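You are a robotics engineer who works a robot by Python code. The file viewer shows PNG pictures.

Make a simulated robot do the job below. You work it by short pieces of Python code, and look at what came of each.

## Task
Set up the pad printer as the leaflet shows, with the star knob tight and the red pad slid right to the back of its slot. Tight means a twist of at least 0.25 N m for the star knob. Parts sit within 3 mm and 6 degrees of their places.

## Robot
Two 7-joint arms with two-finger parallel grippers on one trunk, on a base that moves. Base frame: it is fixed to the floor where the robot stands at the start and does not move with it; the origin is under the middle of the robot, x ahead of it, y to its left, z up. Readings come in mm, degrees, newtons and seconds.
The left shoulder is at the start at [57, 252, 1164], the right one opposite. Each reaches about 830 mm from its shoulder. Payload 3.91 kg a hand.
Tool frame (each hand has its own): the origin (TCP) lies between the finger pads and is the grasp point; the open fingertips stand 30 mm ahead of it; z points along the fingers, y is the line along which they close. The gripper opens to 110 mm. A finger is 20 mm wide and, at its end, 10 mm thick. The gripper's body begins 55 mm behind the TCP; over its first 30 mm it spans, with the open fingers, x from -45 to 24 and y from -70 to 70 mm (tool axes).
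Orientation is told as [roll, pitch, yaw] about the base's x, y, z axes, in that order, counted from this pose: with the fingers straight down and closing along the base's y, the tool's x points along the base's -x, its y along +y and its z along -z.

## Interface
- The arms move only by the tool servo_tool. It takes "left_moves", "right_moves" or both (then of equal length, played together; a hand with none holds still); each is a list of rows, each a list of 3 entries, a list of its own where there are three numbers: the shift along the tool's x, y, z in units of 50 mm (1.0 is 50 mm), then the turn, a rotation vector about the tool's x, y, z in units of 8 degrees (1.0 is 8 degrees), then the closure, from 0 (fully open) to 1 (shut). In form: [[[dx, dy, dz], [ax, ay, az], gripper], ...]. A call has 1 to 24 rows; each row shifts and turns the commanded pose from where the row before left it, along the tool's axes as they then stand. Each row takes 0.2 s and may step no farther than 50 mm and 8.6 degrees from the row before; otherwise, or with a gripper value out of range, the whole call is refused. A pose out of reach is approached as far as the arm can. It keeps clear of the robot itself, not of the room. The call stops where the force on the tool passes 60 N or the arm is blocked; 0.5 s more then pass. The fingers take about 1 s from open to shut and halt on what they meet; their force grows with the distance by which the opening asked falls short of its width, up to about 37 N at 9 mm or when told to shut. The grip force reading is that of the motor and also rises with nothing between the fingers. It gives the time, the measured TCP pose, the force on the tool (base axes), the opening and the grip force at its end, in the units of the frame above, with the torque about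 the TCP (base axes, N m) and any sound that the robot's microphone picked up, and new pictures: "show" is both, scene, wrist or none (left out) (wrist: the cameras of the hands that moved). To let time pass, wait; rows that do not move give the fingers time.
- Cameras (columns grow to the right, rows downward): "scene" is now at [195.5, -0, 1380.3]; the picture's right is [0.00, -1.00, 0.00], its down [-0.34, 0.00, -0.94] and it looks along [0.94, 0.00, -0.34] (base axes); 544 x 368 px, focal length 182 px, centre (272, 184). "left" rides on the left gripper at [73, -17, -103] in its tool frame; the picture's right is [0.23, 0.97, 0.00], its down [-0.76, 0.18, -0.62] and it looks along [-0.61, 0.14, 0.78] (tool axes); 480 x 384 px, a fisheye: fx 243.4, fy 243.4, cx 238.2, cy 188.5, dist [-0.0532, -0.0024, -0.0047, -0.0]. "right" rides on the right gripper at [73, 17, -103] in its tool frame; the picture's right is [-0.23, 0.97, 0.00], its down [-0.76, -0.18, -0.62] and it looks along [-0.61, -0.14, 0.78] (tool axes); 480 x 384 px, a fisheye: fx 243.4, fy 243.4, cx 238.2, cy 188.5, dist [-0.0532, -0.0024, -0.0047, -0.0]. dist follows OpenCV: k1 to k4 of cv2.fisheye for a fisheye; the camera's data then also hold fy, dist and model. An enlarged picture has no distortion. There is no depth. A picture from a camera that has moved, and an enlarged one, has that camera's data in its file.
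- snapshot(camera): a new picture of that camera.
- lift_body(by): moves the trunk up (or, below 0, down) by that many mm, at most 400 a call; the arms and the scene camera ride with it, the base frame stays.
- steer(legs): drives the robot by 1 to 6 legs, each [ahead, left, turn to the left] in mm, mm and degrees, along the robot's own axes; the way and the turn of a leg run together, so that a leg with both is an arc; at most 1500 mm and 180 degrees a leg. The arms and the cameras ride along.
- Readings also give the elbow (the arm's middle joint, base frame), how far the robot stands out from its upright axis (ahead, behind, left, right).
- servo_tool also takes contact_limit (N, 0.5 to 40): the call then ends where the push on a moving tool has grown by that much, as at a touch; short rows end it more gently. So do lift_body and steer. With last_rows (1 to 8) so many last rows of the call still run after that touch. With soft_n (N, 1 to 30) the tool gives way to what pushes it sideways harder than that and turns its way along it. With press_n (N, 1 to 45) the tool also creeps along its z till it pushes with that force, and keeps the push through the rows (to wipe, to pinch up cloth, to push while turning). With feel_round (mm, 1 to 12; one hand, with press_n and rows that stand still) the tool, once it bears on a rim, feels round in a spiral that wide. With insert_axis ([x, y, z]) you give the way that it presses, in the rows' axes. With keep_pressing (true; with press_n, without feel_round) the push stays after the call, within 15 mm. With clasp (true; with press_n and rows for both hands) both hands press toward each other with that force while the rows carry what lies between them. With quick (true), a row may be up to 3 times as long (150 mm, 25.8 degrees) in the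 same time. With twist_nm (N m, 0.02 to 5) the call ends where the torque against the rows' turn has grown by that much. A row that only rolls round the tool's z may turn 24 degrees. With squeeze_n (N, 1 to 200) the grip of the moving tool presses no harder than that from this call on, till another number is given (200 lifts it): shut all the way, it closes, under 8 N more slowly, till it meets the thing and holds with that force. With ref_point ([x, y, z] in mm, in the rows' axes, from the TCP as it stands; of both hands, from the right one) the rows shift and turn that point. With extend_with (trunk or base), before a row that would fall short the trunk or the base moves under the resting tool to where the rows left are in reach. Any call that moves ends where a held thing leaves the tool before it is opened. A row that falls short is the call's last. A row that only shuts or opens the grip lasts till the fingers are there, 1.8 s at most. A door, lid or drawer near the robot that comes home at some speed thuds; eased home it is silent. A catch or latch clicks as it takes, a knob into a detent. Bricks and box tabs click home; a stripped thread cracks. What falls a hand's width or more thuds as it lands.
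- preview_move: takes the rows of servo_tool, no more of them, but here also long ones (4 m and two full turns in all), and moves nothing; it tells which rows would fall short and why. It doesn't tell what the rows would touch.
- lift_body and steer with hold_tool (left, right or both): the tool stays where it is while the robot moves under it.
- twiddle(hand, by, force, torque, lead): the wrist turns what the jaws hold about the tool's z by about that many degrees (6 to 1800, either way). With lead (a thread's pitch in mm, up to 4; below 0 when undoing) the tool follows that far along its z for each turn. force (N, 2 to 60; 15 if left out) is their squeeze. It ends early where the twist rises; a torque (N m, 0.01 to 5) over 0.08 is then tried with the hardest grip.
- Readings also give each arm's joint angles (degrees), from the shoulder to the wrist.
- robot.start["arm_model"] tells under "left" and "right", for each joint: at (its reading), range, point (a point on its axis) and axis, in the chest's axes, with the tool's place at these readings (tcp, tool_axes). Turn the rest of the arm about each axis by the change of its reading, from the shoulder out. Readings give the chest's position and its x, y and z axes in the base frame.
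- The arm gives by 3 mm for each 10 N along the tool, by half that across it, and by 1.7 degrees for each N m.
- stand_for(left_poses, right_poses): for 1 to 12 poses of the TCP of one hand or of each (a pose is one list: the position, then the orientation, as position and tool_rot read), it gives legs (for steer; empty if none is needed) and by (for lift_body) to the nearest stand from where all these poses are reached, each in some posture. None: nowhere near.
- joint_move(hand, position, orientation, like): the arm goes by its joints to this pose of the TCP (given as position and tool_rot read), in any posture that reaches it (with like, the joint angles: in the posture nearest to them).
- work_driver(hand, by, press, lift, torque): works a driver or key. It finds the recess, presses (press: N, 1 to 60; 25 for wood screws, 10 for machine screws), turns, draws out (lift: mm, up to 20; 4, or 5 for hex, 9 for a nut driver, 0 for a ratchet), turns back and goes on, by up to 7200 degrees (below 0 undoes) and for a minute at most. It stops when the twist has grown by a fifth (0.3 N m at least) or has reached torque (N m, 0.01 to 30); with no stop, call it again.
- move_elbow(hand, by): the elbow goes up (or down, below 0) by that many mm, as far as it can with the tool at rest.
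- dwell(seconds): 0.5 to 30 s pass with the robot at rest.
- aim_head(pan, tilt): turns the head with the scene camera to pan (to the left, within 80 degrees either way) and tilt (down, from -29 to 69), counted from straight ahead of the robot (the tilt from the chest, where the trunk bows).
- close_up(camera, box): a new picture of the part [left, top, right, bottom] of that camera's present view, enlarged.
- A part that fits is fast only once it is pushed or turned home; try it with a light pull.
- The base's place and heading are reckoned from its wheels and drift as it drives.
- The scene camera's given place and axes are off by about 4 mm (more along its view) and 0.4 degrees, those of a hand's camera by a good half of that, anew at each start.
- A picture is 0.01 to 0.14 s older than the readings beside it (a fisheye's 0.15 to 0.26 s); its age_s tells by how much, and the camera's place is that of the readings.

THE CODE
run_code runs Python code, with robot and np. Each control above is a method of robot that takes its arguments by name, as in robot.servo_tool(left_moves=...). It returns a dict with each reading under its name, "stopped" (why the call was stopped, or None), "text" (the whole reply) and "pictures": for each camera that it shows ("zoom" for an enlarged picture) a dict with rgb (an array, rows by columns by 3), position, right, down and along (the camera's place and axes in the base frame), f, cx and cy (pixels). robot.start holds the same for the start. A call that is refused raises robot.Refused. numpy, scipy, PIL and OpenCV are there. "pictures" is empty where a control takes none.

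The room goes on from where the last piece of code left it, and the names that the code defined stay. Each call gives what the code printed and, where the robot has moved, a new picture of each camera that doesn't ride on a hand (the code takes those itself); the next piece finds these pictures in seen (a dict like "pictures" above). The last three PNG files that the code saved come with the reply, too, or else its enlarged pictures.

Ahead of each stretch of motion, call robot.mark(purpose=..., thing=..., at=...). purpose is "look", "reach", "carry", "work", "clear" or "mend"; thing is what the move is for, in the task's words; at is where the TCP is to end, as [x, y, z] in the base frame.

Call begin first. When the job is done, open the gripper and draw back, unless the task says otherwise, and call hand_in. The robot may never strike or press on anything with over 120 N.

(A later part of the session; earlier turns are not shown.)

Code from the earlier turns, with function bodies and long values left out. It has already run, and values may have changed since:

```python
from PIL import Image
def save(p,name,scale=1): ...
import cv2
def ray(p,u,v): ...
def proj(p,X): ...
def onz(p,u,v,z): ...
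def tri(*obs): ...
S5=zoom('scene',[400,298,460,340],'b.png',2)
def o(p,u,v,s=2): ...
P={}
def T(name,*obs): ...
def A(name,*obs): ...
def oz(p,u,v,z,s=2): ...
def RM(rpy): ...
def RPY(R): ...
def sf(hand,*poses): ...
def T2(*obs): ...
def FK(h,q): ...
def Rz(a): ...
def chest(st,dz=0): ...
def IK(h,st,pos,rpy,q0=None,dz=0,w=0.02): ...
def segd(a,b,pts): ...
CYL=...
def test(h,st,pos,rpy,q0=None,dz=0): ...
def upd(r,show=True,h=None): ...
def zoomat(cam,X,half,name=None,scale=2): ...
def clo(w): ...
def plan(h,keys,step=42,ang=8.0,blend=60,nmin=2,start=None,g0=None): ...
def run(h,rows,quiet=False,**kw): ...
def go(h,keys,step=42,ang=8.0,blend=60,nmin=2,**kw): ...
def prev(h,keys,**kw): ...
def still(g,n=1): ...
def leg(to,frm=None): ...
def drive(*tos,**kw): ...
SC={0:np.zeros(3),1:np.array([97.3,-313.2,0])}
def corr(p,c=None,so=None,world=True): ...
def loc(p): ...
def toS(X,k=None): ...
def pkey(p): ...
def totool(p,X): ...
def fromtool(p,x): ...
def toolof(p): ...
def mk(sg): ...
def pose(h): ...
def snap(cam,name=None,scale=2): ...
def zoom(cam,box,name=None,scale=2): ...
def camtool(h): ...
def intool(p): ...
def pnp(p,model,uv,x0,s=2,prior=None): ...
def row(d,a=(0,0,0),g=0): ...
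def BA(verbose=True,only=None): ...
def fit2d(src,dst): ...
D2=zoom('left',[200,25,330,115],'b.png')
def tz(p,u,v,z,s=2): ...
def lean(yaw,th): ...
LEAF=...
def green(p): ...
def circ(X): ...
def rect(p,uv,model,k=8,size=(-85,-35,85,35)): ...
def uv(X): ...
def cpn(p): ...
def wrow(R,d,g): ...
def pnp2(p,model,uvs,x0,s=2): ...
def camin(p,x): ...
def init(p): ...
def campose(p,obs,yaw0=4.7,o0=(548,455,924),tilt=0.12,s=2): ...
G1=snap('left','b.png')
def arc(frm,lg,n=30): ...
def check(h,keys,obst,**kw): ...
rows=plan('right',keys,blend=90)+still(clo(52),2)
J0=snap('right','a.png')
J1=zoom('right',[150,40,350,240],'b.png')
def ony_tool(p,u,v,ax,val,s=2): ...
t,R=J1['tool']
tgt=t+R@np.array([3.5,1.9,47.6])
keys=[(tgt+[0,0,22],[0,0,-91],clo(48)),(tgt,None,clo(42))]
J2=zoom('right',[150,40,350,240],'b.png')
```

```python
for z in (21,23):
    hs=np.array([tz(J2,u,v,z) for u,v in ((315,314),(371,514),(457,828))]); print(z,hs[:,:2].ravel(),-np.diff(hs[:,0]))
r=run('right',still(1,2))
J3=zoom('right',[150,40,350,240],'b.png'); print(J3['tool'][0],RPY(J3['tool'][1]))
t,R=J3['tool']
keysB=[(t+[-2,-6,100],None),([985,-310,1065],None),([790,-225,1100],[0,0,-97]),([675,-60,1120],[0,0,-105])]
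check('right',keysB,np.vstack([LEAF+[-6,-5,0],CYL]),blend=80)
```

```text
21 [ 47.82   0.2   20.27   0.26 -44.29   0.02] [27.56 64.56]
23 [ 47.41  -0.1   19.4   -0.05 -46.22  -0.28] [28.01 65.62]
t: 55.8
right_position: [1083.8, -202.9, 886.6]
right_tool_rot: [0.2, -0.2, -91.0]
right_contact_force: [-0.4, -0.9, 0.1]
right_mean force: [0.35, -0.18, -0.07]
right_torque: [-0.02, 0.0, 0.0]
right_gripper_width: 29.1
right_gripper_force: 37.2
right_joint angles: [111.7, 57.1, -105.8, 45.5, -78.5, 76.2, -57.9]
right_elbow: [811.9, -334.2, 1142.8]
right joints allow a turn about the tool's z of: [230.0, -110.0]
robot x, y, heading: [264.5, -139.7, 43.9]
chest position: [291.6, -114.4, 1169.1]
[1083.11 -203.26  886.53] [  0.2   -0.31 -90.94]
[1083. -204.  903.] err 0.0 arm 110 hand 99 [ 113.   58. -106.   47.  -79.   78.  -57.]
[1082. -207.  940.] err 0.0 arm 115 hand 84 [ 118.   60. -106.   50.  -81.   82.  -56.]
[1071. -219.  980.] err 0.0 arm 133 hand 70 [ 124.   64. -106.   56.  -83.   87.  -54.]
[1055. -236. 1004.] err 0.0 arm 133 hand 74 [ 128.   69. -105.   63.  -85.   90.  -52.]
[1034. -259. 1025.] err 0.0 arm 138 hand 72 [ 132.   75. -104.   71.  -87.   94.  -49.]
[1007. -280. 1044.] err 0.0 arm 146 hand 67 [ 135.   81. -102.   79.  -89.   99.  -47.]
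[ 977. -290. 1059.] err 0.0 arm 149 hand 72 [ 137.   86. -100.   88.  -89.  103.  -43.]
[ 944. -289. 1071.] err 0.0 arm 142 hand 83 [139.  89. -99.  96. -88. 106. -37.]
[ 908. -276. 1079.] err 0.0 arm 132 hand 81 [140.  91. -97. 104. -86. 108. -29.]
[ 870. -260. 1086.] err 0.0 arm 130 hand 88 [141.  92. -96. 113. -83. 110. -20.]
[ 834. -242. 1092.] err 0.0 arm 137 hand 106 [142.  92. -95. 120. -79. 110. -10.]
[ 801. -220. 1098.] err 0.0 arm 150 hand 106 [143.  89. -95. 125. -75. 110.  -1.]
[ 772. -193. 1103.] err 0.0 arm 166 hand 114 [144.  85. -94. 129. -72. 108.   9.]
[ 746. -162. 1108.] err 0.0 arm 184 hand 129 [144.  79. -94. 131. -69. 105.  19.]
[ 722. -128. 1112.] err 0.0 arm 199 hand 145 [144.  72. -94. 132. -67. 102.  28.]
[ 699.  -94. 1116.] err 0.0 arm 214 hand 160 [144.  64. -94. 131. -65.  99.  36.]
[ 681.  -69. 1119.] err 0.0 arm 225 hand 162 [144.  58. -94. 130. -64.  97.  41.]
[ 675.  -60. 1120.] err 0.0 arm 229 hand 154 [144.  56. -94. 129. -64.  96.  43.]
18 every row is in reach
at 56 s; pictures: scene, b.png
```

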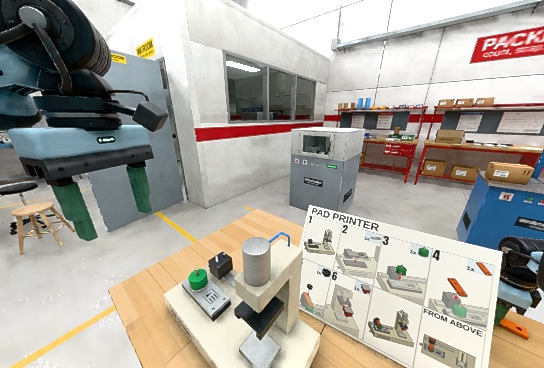

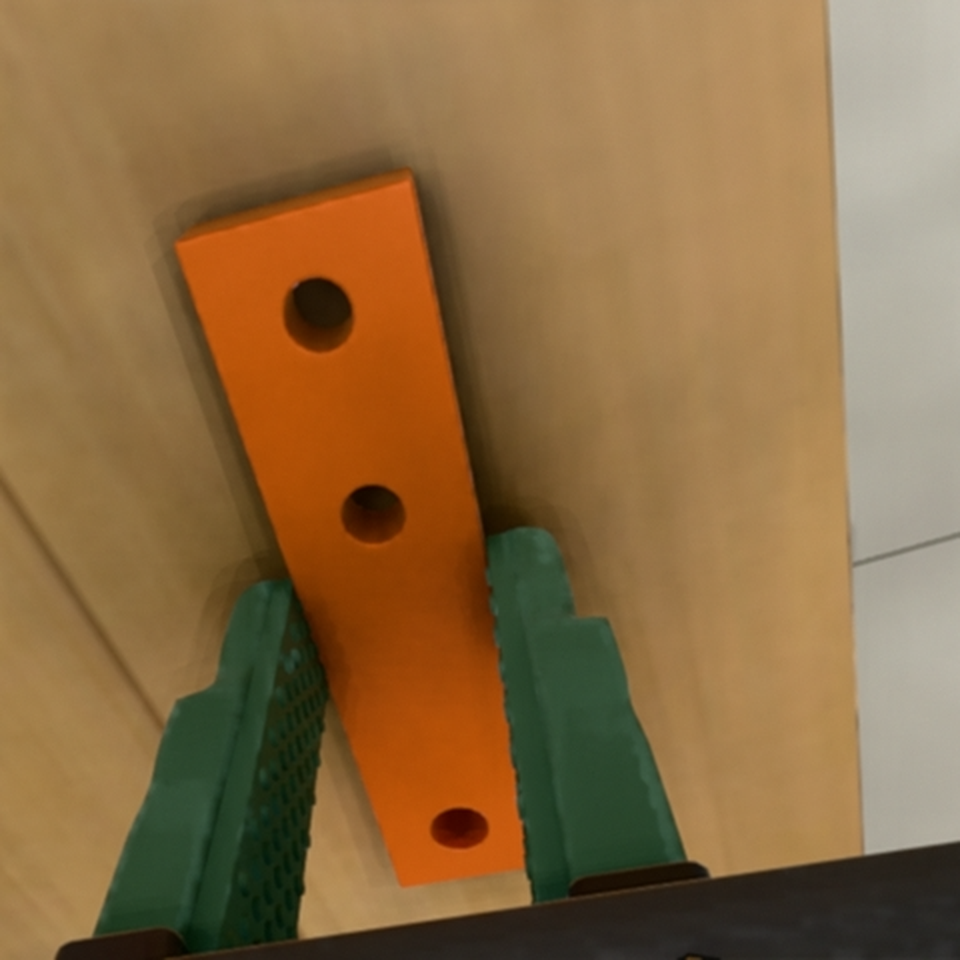

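```python
keysB=[(t+[-2,-6,100],None),([985,-315,1065],None),([778,-220,1100],[0,0,-100])]
robot.mark(purpose='carry',thing='orange bar',at=[605,420,996])
rows=[row([0,0,-4],g=1)]+plan('right',keysB,blend=80,start=(t+[0,0,4],R)); print(robot.preview_move(right_moves=rows)['text'])
r=run('right',rows)
J4=zoom('right',[150,40,350,240],'a.png')
if not r['stopped'] and r['right_gripper_width']>25:
    robot.mark(purpose='reach',thing='star knob',at=[525,-433,888])
    r=drive((145,-215,-15))
    SC[5]=np.array([*r['robot x, y, heading'][:2],0.])
    K0=snap('left','b.png')
```

```text
every row is in reach
t: 59.0
right_position: [780.8, -221.6, 1100.4]
right_tool_rot: [-0.1, 0.0, -99.9]
right_contact_force: [0.1, -0.3, -0.8]
right_torque: [-0.01, -0.04, 0.03]
right_gripper_width: 29.1
right_gripper_force: 36.6
right_joint angles: [140.6, 89.7, -89.8, 128.3, -72.6, 110.4, 5.7]
right_elbow: [731.9, -504.0, 1176.0]
right joints allow a turn about the tool's z of: [160.0, -170.0]
robot x, y, heading: [264.5, -139.8, 43.9]
chest position: [291.6, -114.4, 1168.8]
t: 61.9
left_position: [615.1, -126.8, 1264.3]
left_tool_rot: [0.3, 0.0, 54.3]
left_contact_force: [-0.9, 0.2, 1.1]
left_torque: [0.02, 0.01, 0.0]
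left_gripper_width: 63.7
left_gripper_force: 0.0
left_joint angles: [150.0, 41.1, -86.3, 95.8, -58.3, 113.0, -47.5]
left_elbow: [535.3, 135.0, 1321.2]
right_position: [336.2, -704.1, 1101.0]
right_tool_rot: [-0.2, 0.1, -160.0]
right_contact_force: [0.6, -0.7, -0.6]
right_torque: [0.01, -0.01, 0.03]
right_gripper_width: 29.1
right_gripper_force: 37.0
right_joint angles: [140.6, 89.6, -89.7, 128.2, -72.6, 110.4, 5.7]
right_elbow: [66.0, -802.6, 1174.0]
trunk travel left (down, up): [-423.0, 92.0]
robot x, y, heading: [147.9, -216.3, -15.9]
stands out: [489.0, 281.0, 516.0, 653.0]
chest position: [183.2, -227.5, 1169.3]
chest axes: [[0.876, -0.2499, -0.4125], [0.2745, 0.9616, 0.0006], [0.3965, -0.1138, 0.911]]
head pan, tilt: [0.0, 20.1]
at 62 s; pictures: scene, a.png, b.png
```

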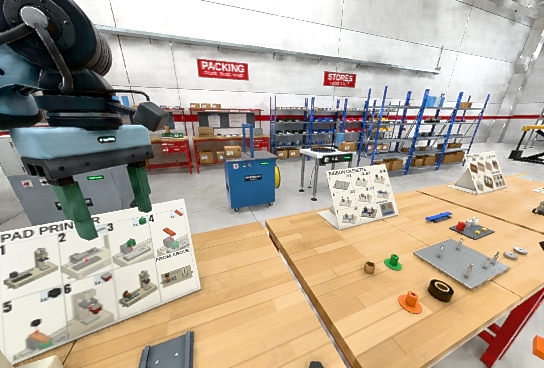

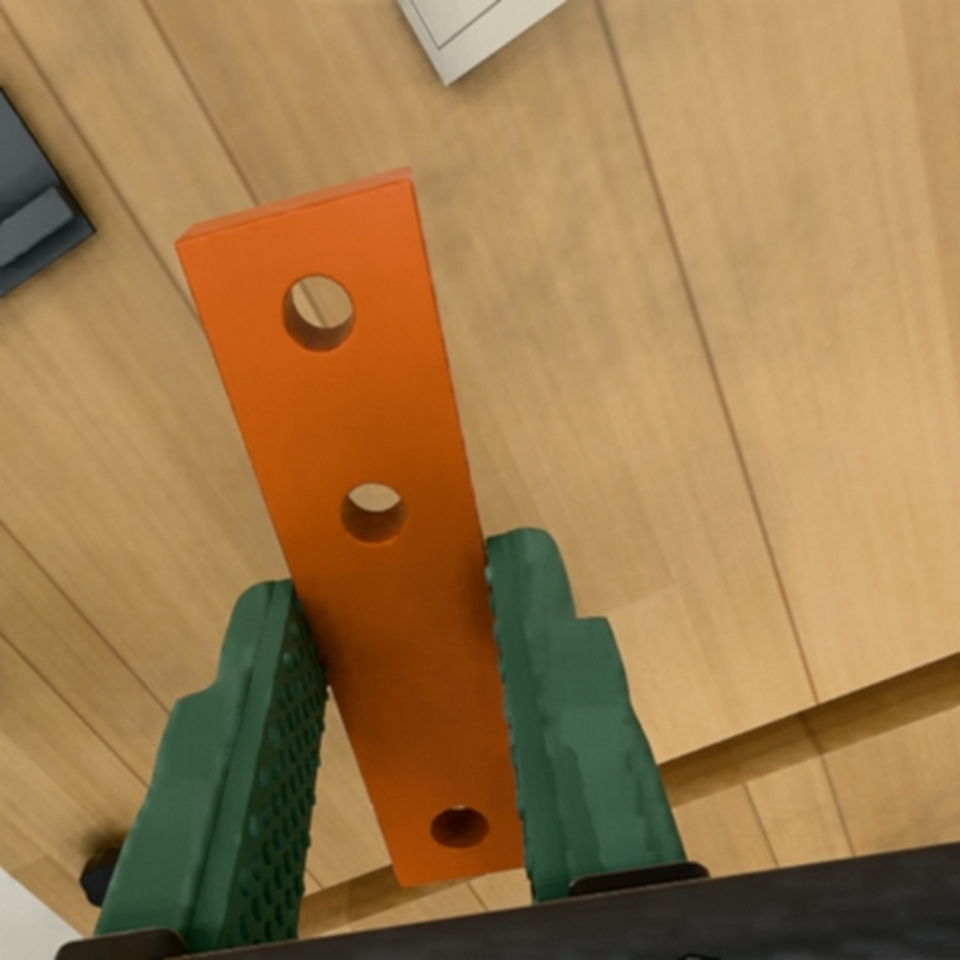

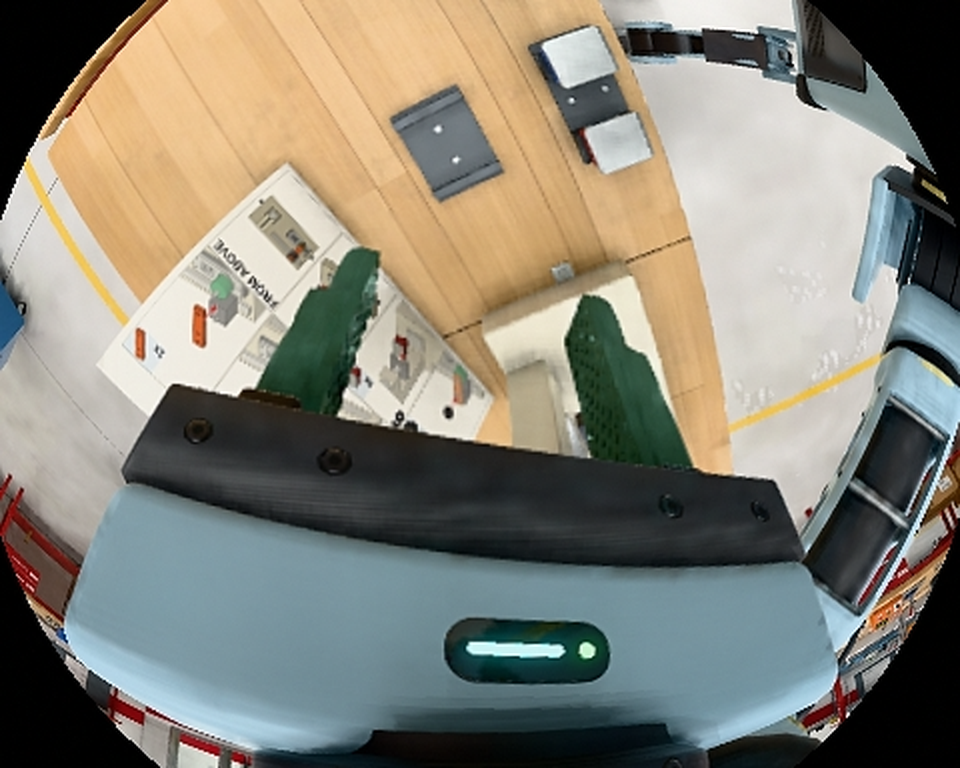

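```python
K1=zoom('scene',[285,335,345,368],'a.png')
K2=zoomat('right',[527,-433,865],25,'b.png')
def rectz(p,c,z,half=35,k=10):
    g=np.linspace(-half,half,2*half*k); X,Y=np.meshgrid(g,g)
    W=np.stack([c[0]+X,c[1]-Y,np.full_like(X,z)],-1)-p['position']
    cc=W@np.array([p['right'],p['down'],p['along']]).T
    return cv2.remap(p['rgb'],(cc[...,0]/cc[...,2]*p['f']+p['cx']-.5).astype(np.float32),(cc[...,1]/cc[...,2]*p['f']+p['cy']-.5).astype(np.float32),cv2.INTER_CUBIC)
im=rectz(corr(S5),oz(S5,520,348,872),872); Image.fromarray(im).save('c.png'); print(oz(S5,520,348,872))
print('scr',onz(loc(K0),571/2,100/2,855),onz(loc(K0),604/2,88/2,855),P['scr2'],P['scr1'])
```

```text
[ 534.34 -426.46  872.  ]
scr [ 510.49 -119.14  855.  ] [ 471.31 -122.15  855.  ] [ 515.27 -109.13  855.38] [ 475.43 -112.88  855.31]
at 62 s; pictures: a.png, b.png, c.png
```

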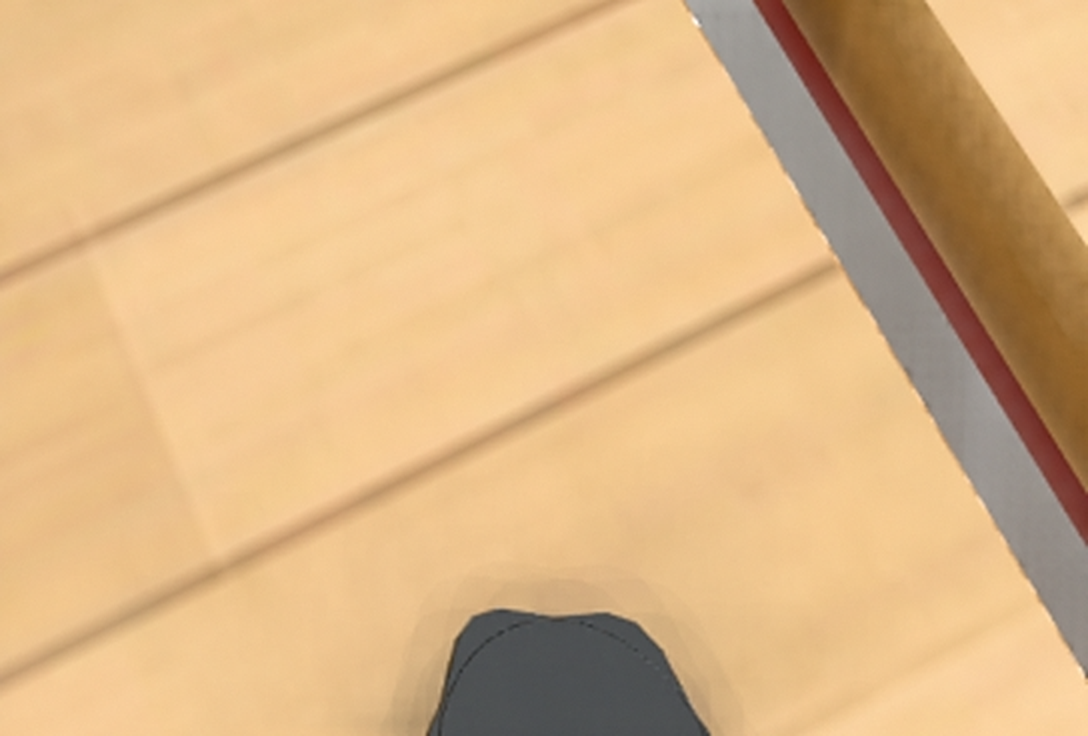

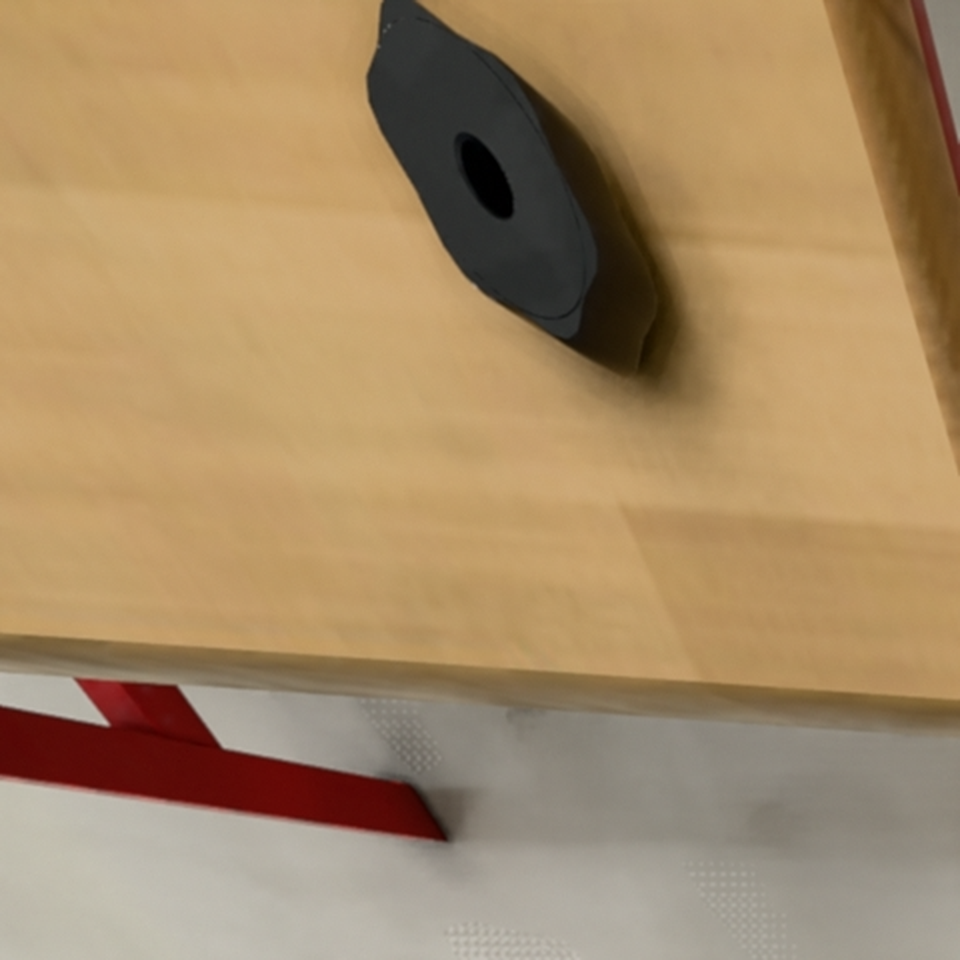

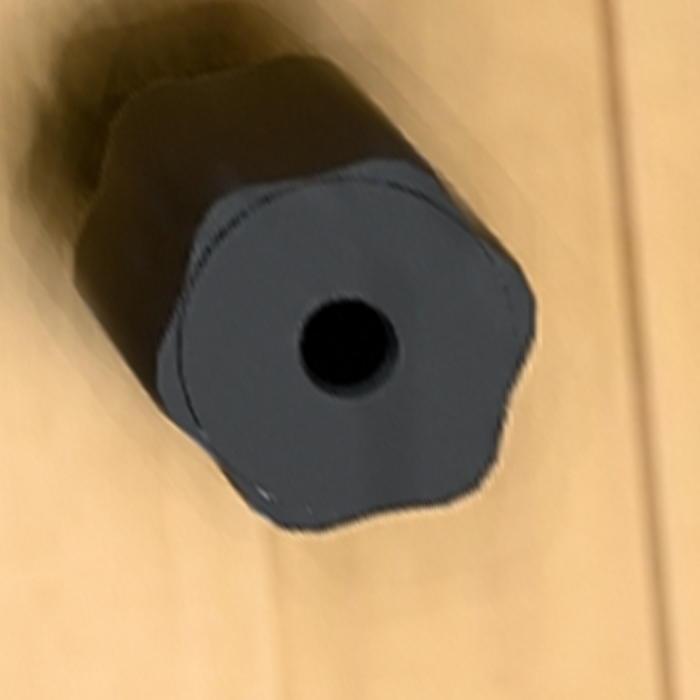

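```python
print(onz(loc(K2),485/2,175/2,872),onz(loc(K2),485/2,175/2,876),onz(loc(K1),555/2,620/2,872))
keysK=[([548,-400,1130],[0,0,70],clo(56)),([529,-437,935],[0,0,73],clo(54))]
check('left',keysK,np.vstack([LEAF+[-6,-8,0],CYL+[-5,-8,0]]),blend=110)
```

```text
[ 525.22 -427.2   872.  ] [ 523.84 -430.46  876.  ] [ 541.92 -432.75  872.  ]
[ 612. -143. 1258.] err 0.0 arm 158 hand 267 [149.  39. -87.  97. -58. 111. -45.]
[ 604. -175. 1242.] err 0.0 arm 164 hand 287 [148.  36. -88.  98. -58. 107. -39.]
[ 595. -212. 1224.] err 0.0 arm 173 hand 313 [147.  31. -89.  98. -59. 104. -34.]
[ 586. -248. 1206.] err 0.0 arm 185 hand 341 [146.  26. -90.  97. -60. 100. -29.]
[ 577. -284. 1188.] err 0.0 arm 200 hand 350 [145.  21. -91.  95. -60.  97. -24.]
[ 568. -320. 1169.] err 0.0 arm 216 hand 362 [143.  15. -92.  93. -62.  94. -20.]
[ 560. -351. 1148.] err 0.0 arm 230 hand 371 [142.  10. -93.  90. -63.  92. -17.]
[ 553. -376. 1123.] err 0.0 arm 241 hand 377 [140.   6. -95.  88. -64.  89. -13.]
[ 546. -398. 1092.] err 0.0 arm 249 hand 379 [137.   2. -97.  87. -66.  86. -11.]
[ 541. -413. 1056.] err 0.0 arm 254 hand 375 [135.  -0. -99.  86. -69.  83.  -9.]
[ 537. -422. 1016.] err 0.0 arm 257 hand 366 [ 131.   -2. -102.   86.  -72.   79.   -7.]
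[ 533. -429.  976.] err 0.0 arm 260 hand 355 [ 128.   -4. -105.   85.  -75.   76.   -6.]
[ 530. -435.  946.] err 0.0 arm 264 hand 348 [ 125.   -6. -107.   84.  -77.   73.   -5.]
[ 529. -437.  935.] err 0.0 arm 265 hand 346 [ 124.   -7. -108.   84.  -77.   72.   -4.]
14 every row is in reach
at 62 s; pictures: scene
```

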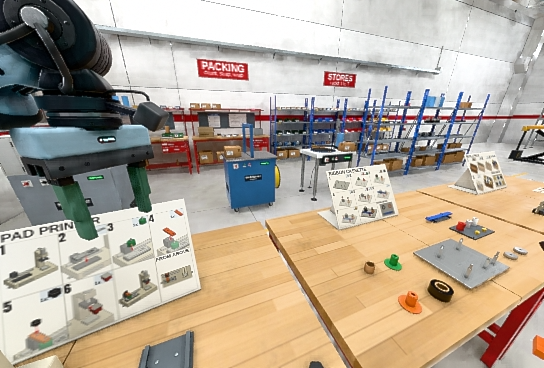

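```python
keysK=[([545,-398,1130],[0,0,70],clo(56)),([525,-432,940],[0,0,73],clo(54))]
r=run('left',plan('left',keysK,blend=110)+still(clo(54),2))
K3=zoom('left',[170,60,310,200],'a.png'); print(K3['tool'][0],RPY(K3['tool'][1]))
```

```text
t: 65.1
left_position: [526.4, -427.9, 935.5]
left_tool_rot: [0.0, -0.3, 73.0]
left_contact_force: [-0.3, 0.7, -0.2]
left_mean force: [0.52, -0.21, 0.01]
left_torque: [0.02, 0.0, -0.03]
left_gripper_width: 54.1
left_gripper_force: 0.1
left_joint angles: [123.7, -5.2, -107.9, 85.6, -78.2, 72.6, -3.8]
left_elbow: [566.2, -136.9, 1213.5]
left joints allow a turn about the tool's z of: [170.0, -170.0]
robot x, y, heading: [148.1, -216.3, -15.9]
chest position: [182.1, -225.8, 1173.9]
[ 526.89 -426.69  935.9 ] [-0.05 -0.32 72.93]
at 65 s; pictures: scene, a.png
```

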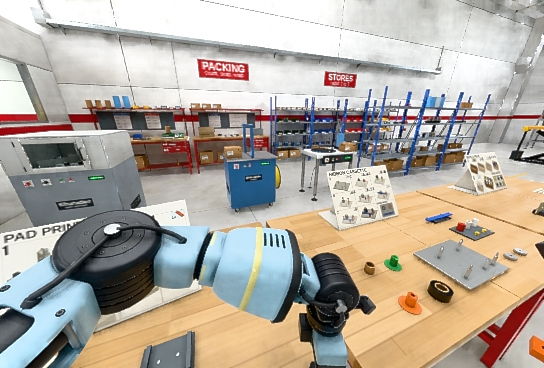

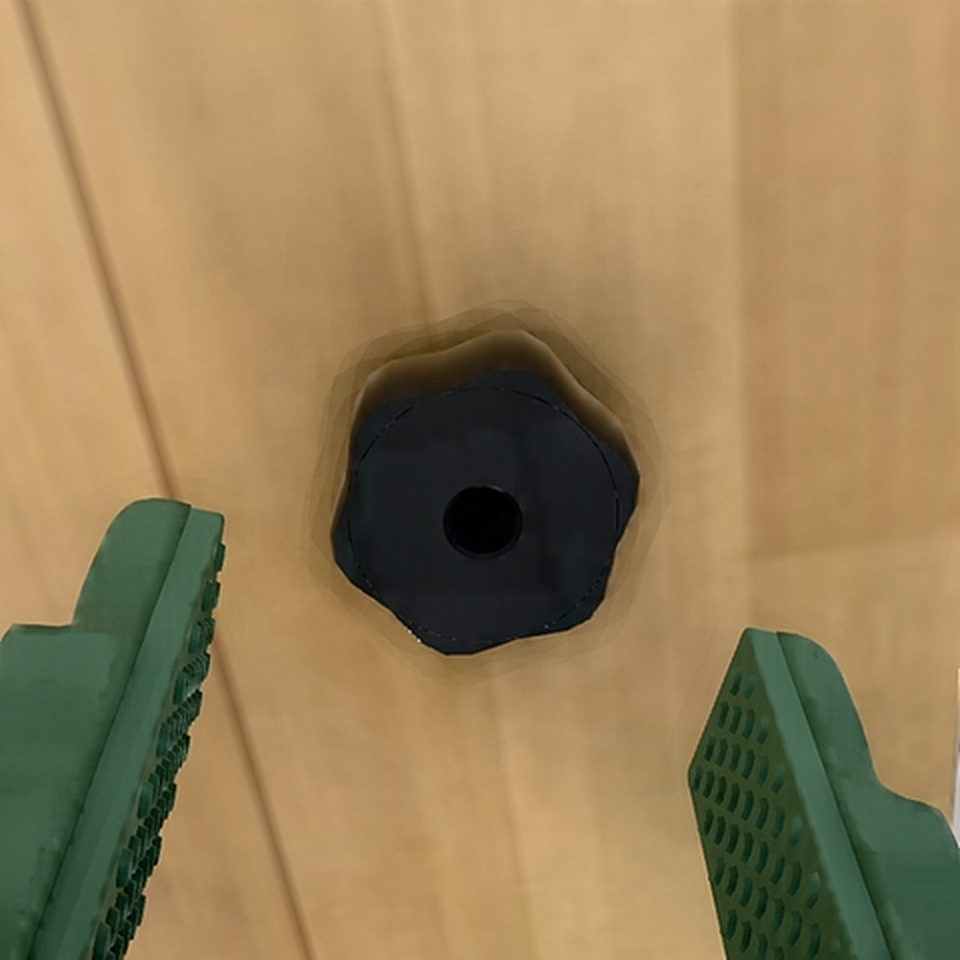

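```python
K4=zoomat('right',[527,-433,865],25,'b.png')
ringpts=[(350,500),(365,443),(400,405),(470,386),(530,396),(580,430),(612,480),(618,525),(355,560),(440,637)]
for z in (870,873,876):
    print(z,circ([onz(loc(K3),u/2,v/2,z) for u,v in ringpts]),onz(loc(K3),483/2,521/2,z),totool(K3,onz(loc(K3),483/2,521/2,z)))
print('S5 ring',circ([(u/10,v/10) for u,v in ((180,345),(200,262),(260,203),(340,178),(410,190),(195,420),(265,495),(500,265))]))
im=rectz(loc(K3),onz(loc(K3),483/2,521/2,873),873); Image.fromarray(np.clip(im*2.0,0,255).astype(np.uint8)).save('c.png')
```

```text
870 (array([ 525.23, -424.41]), np.float64(17.430169018992622), np.float64(0.591208732565466)) [ 524.92 -424.41  870.  ] [-1.23  2.61 65.9 ]
873 (array([ 525.17, -425.77]), np.float64(17.126247101751083), np.float64(0.5809000952019474)) [ 524.86 -425.77  873.  ] [ 0.07  2.26 62.89]
876 (array([ 525.11, -427.12]), np.float64(16.822325184494165), np.float64(0.5705914578570059)) [ 524.81 -427.12  876.  ] [ 1.36  1.91 59.89]
S5 ring (array([34.95, 34.77]), np.float64(17.03724703827047), np.float64(0.19461517583596333))
at 65 s; pictures: b.png, c.png
```

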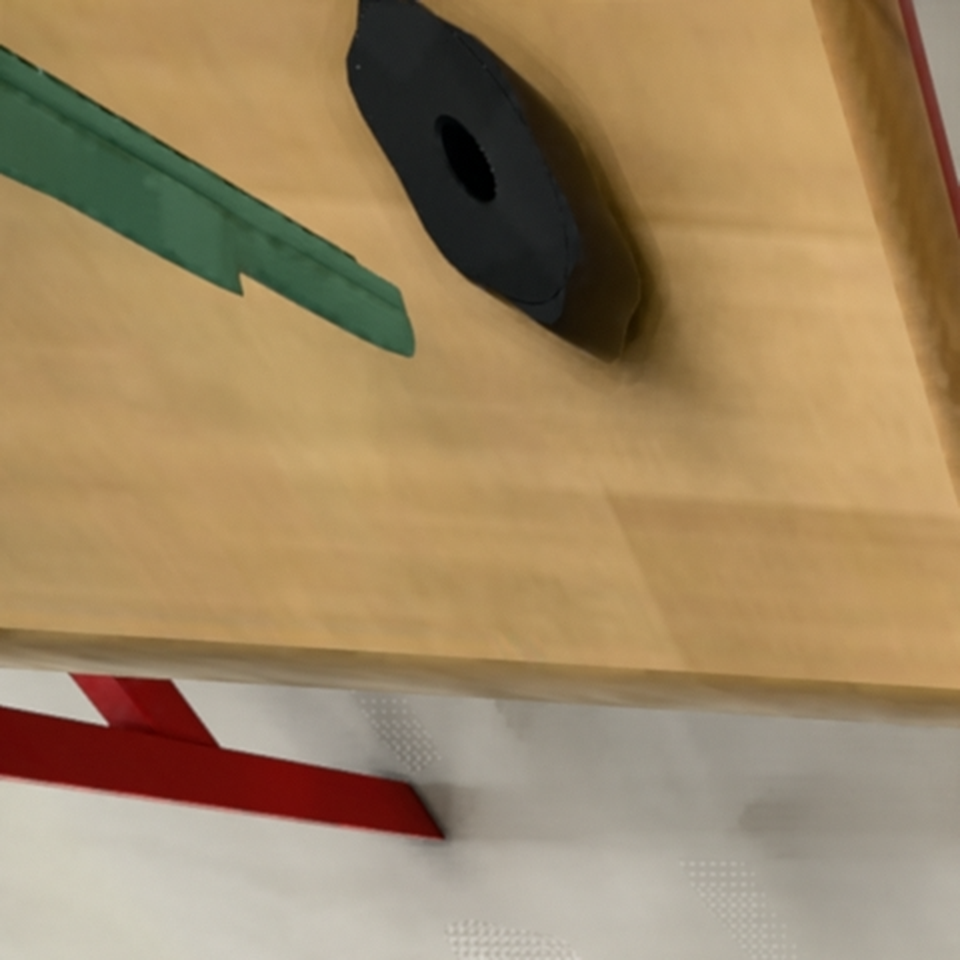

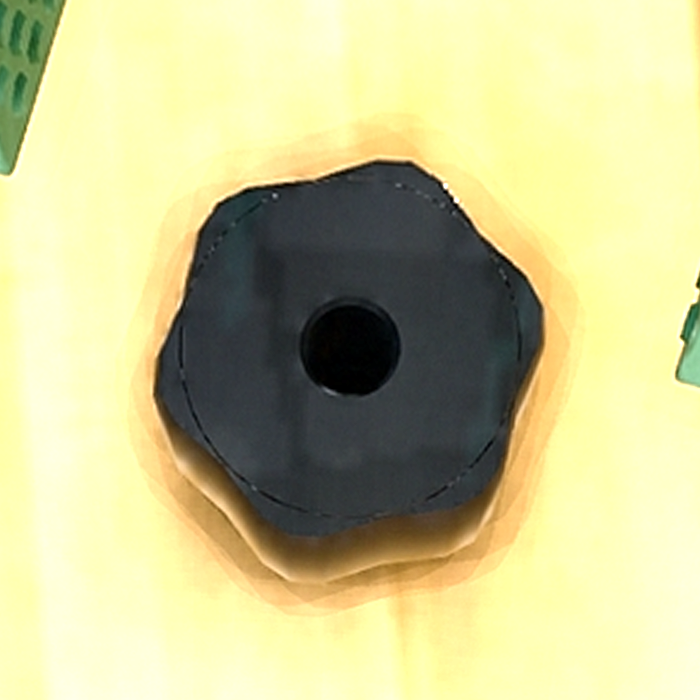

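```python
print('finger corners',ony_tool(K3,747,629,1,27.05),ony_tool(K3,688,775,1,27.05),ony_tool(K3,224,514,1,-27.05))
print('held plate/cup centre',(tz(D2,89,405,22.5)+tz(D2,764,590,22.5))/2)
kc=onz(loc(K3),483/2,521/2,873.5); RK=RM([0,0,71.5])
tgt=kc-RK@np.array([0.8,0.4,17.0]); print(kc,tgt)
robot.mark(purpose='reach',thing='star knob',at=[float(x) for x in tgt])
keys=[(tgt+[0,0,20],RK,clo(52)),(tgt,None,clo(47))]
r=run('left',plan('left',keys,step=14,blend=12)+still(clo(47),2),contact_limit=6)
K5=zoom('left',[170,80,310,220],'a.png'); print(K5['tool'][0],RPY(K5['tool'][1]))
```

```text
finger corners [11.34 27.05 24.55] [-7.36 27.05 24.78] [ 10.49 -27.05  26.78]
held plate/cup centre [58.97  0.51 22.5 ]
[ 524.85 -425.99  873.5 ] [ 525.49 -425.36  890.5 ]
t: 67.5
left_position: [524.0, -428.2, 892.0]
left_tool_rot: [-0.1, 0.3, 71.6]
left_contact_force: [-0.3, -1.0, -0.2]
left_mean force: [0.1, 0.27, -0.01]
left_torque: [-0.01, -0.01, 0.0]
left_gripper_width: 47.7
left_gripper_force: 0.0
left_joint angles: [119.5, -6.4, -110.9, 84.5, -82.0, 69.0, -4.2]
left_elbow: [563.3, -140.5, 1184.3]
left joints allow a turn about the tool's z of: [160.0, -180.0]
robot x, y, heading: [148.1, -216.3, -15.9]
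chest position: [182.1, -225.9, 1173.9]
[ 523.42 -428.65  893.04] [-0.06  0.27 71.51]
at 68 s; pictures: scene, a.png
```

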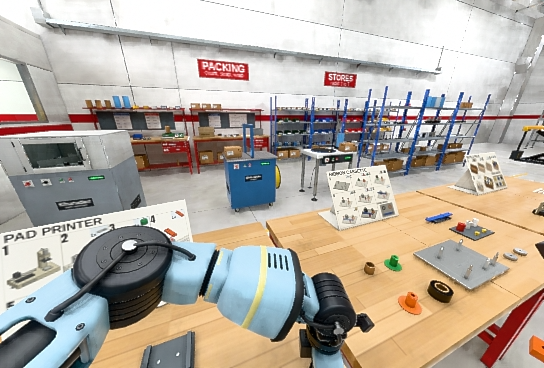

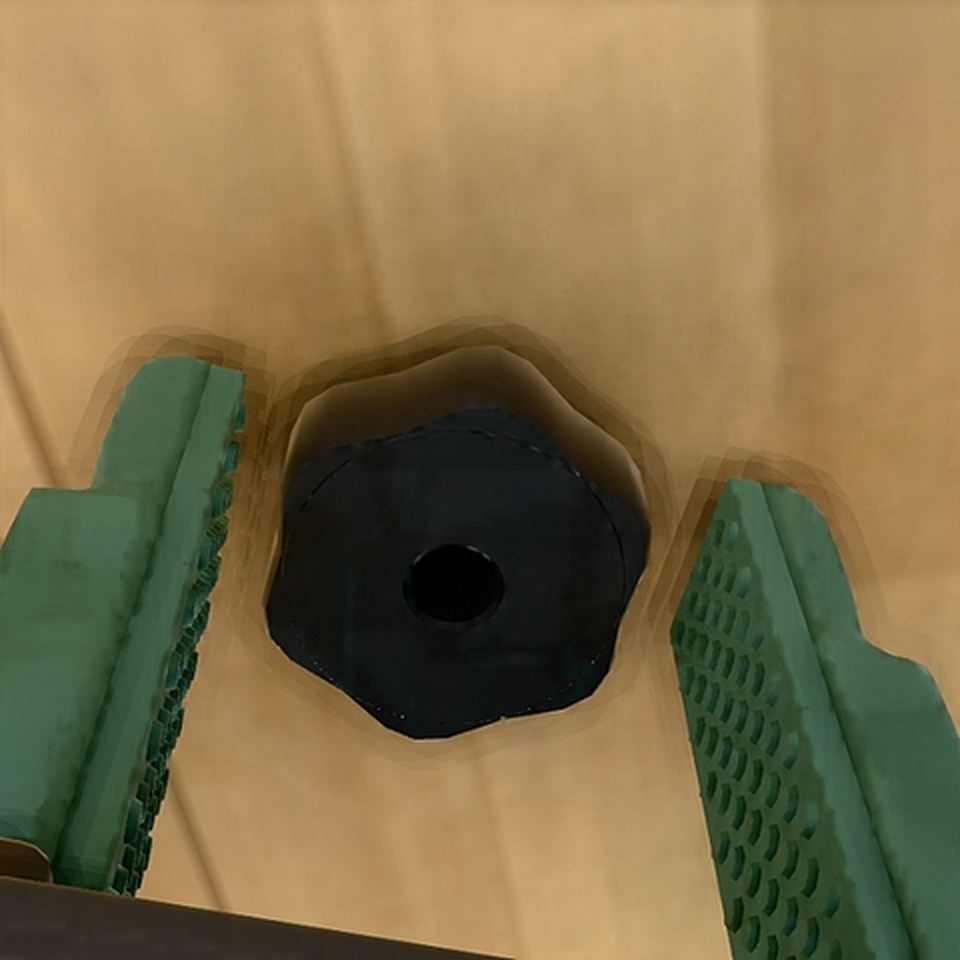

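```python
rp=[(282,570),(305,505),(360,452),(425,432),(490,438),(560,466),(605,520),(623,580),(598,660),(402,717),(318,670)]
for z in (17,19,21): print(z,circ([tz(K5,u,v,z) for u,v in rp]),tz(K5,453,586,z))
print('finger corners',ony_tool(K5,730,480,1,23.85+.4),ony_tool(K5,671,634,1,23.85+.4),ony_tool(K5,245,373,1,-23.85+.4))
```

```text
17 (array([-2.7 , -0.76]), np.float64(16.722362686153215), np.float64(0.3023166857440849)) [-2.33 -0.75 17.  ]
19 (array([-3.93, -0.49]), np.float64(16.993054674253404), np.float64(0.30721041435383967)) [-3.55 -0.48 19.  ]
21 (array([-5.16, -0.23]), np.float64(17.263746662353586), np.float64(0.3121041429635909)) [-4.77 -0.21 21.  ]
finger corners [11.08 24.25 24.89] [-7.64 24.25 24.79] [ 16.46 -23.45  13.91]
at 68 s; pictures: none, as the robot has not moved
```

```python
r=run('left',[row([-3,-0.5,1.2],g=clo(47)),row([-2,-0.4,0.8],g=clo(47)),row([0,0,0],g=clo(44)),row([0,0,0],g=1),row([0,0,0],g=1)])
K6=zoom('left',[170,80,310,220],'a.png'); print(K6['tool'][0],RPY(K6['tool'][1]))
```

```text
t: 69.1
left_position: [526.2, -425.2, 889.4]
left_tool_rot: [-0.1, 0.3, 71.6]
left_contact_force: [0.5, -0.1, 0.5]
left_mean force: [0.26, 0.08, 0.25]
left_torque: [0.0, 0.01, -0.01]
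left_gripper_width: 38.7
left_gripper_force: 37.2
left_joint angles: [119.4, -5.7, -111.1, 85.1, -82.3, 68.7, -4.2]
left_elbow: [564.7, -137.6, 1187.3]
left joints allow a turn about the tool's z of: [160.0, -180.0]
robot x, y, heading: [148.1, -216.3, -15.9]
chest position: [182.2, -225.9, 1173.9]
[ 526.8  -424.39  890.89] [-0.08  0.23 71.59]
at 69 s; pictures: scene, a.png
```

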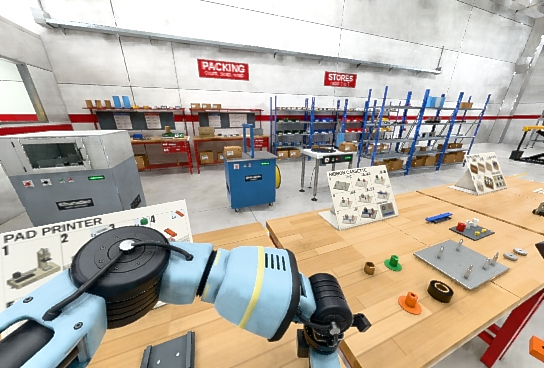

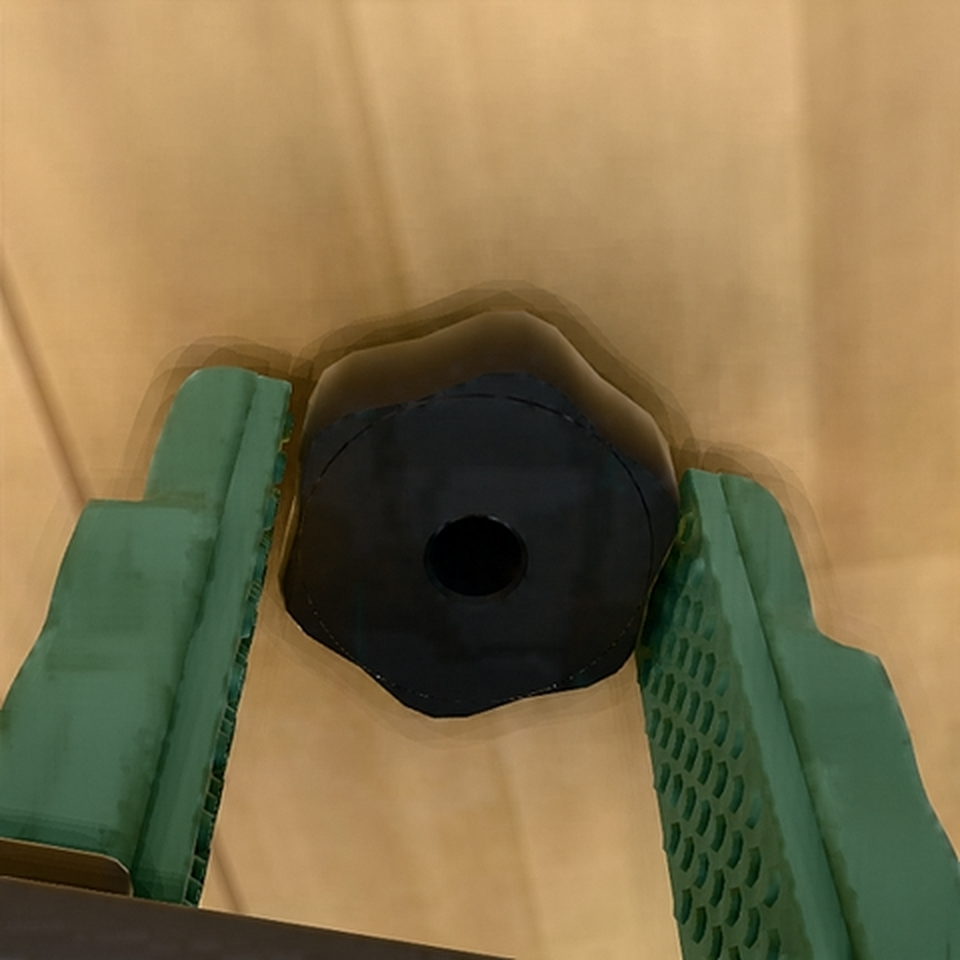

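```python
t,R=K6['tool']
keys=[(t+[0,0,130],None),([612,-115,1258],[0,0,60])]
robot.mark(purpose='carry',thing='star knob',at=[615,420,1030])
rows=[row([0,0,-4],g=1)]+plan('left',keys,blend=90,start=(t+[0,0,4],R)); print(robot.preview_move(left_moves=rows)['text'])
r=run('left',rows)
K7=zoom('left',[170,80,310,220],'a.png')
if not r['stopped'] and r['left_position'][2]>1245:
    robot.mark(purpose='carry',thing='orange bar',at=[600,420,996])
    r=drive((85,560,-10))
    SC[6]=np.array([*r['robot x, y, heading'][:2],0.])
```

```text
every row is in reach
t: 73.1
left_position: [613.9, -115.7, 1254.7]
left_tool_rot: [0.1, 0.2, 60.0]
left_contact_force: [-0.9, -0.5, -0.9]
left_torque: [-0.01, 0.02, 0.0]
left_gripper_width: 38.7
left_gripper_force: 36.9
left_joint angles: [152.1, 43.5, -89.3, 98.3, -57.4, 111.0, -42.9]
left_elbow: [524.6, 154.4, 1321.9]
left joints allow a turn about the tool's z of: [130.0, -220.0]
robot x, y, heading: [148.1, -216.3, -15.9]
chest position: [182.3, -227.0, 1167.5]
t: 80.4
left_position: [545.3, 684.8, 1255.3]
left_tool_rot: [-0.1, 0.2, 64.7]
left_contact_force: [0.3, -0.3, 0.1]
left_torque: [0.04, -0.03, -0.02]
left_gripper_width: 38.7
left_gripper_force: 36.8
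left_joint angles: [152.1, 43.6, -89.3, 98.4, -57.4, 111.0, -42.8]
left_elbow: [436.2, 944.4, 1316.1]
right_position: [316.5, 77.5, 1100.9]
right_tool_rot: [-0.1, 0.1, -155.3]
right_contact_force: [-0.5, -0.1, -0.8]
right_torque: [0.02, 0.01, 0.01]
right_gripper_width: 29.1
right_gripper_force: 36.9
right_joint angles: [140.9, 89.5, -89.5, 128.1, -72.3, 110.7, 5.8]
right_elbow: [59.0, -42.6, 1176.0]
trunk travel left (down, up): [-421.0, 93.0]
robot x, y, heading: [87.8, 548.7, -11.4]
stands out: [482.0, 282.0, 527.0, 652.0]
chest position: [126.1, 540.4, 1168.0]
chest axes: [[0.8922, -0.1778, -0.4152], [0.1954, 0.9807, -0.0002], [0.4072, -0.0809, 0.9097]]
head pan, tilt: [0.0, 20.1]
at 80 s; pictures: scene, a.png
```

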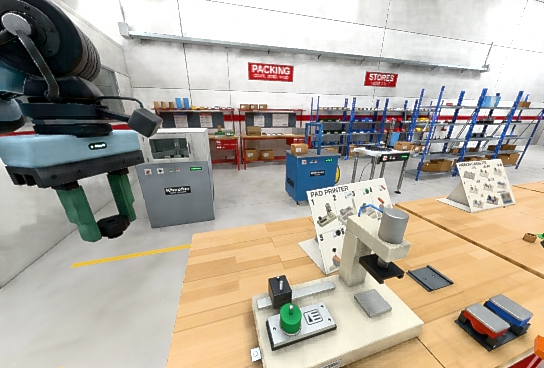

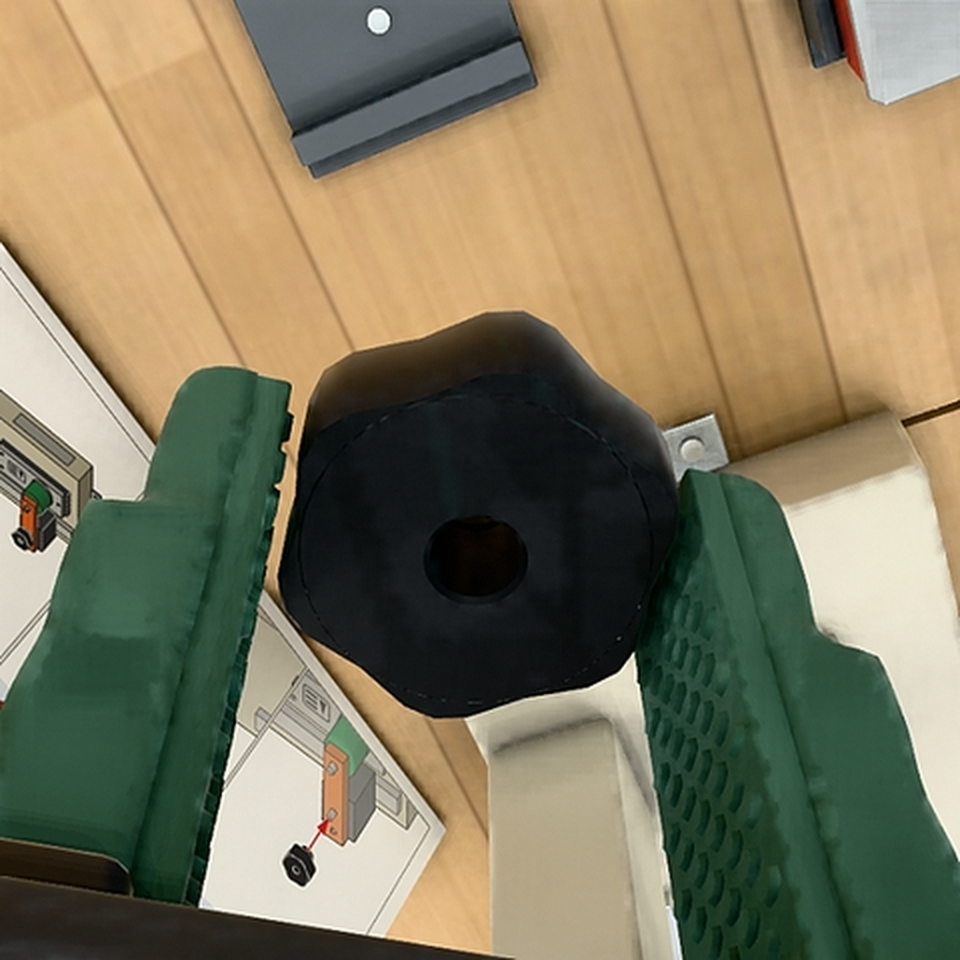

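```python
M1=zoom('scene',[255,272,350,352],'a.png')
M2=zoom('scene',[75,200,140,250],'b.png')
M3=zoom('scene',[450,290,544,354],'c.png')
```

```text
at 80 s; pictures: a.png, b.png, c.png
```

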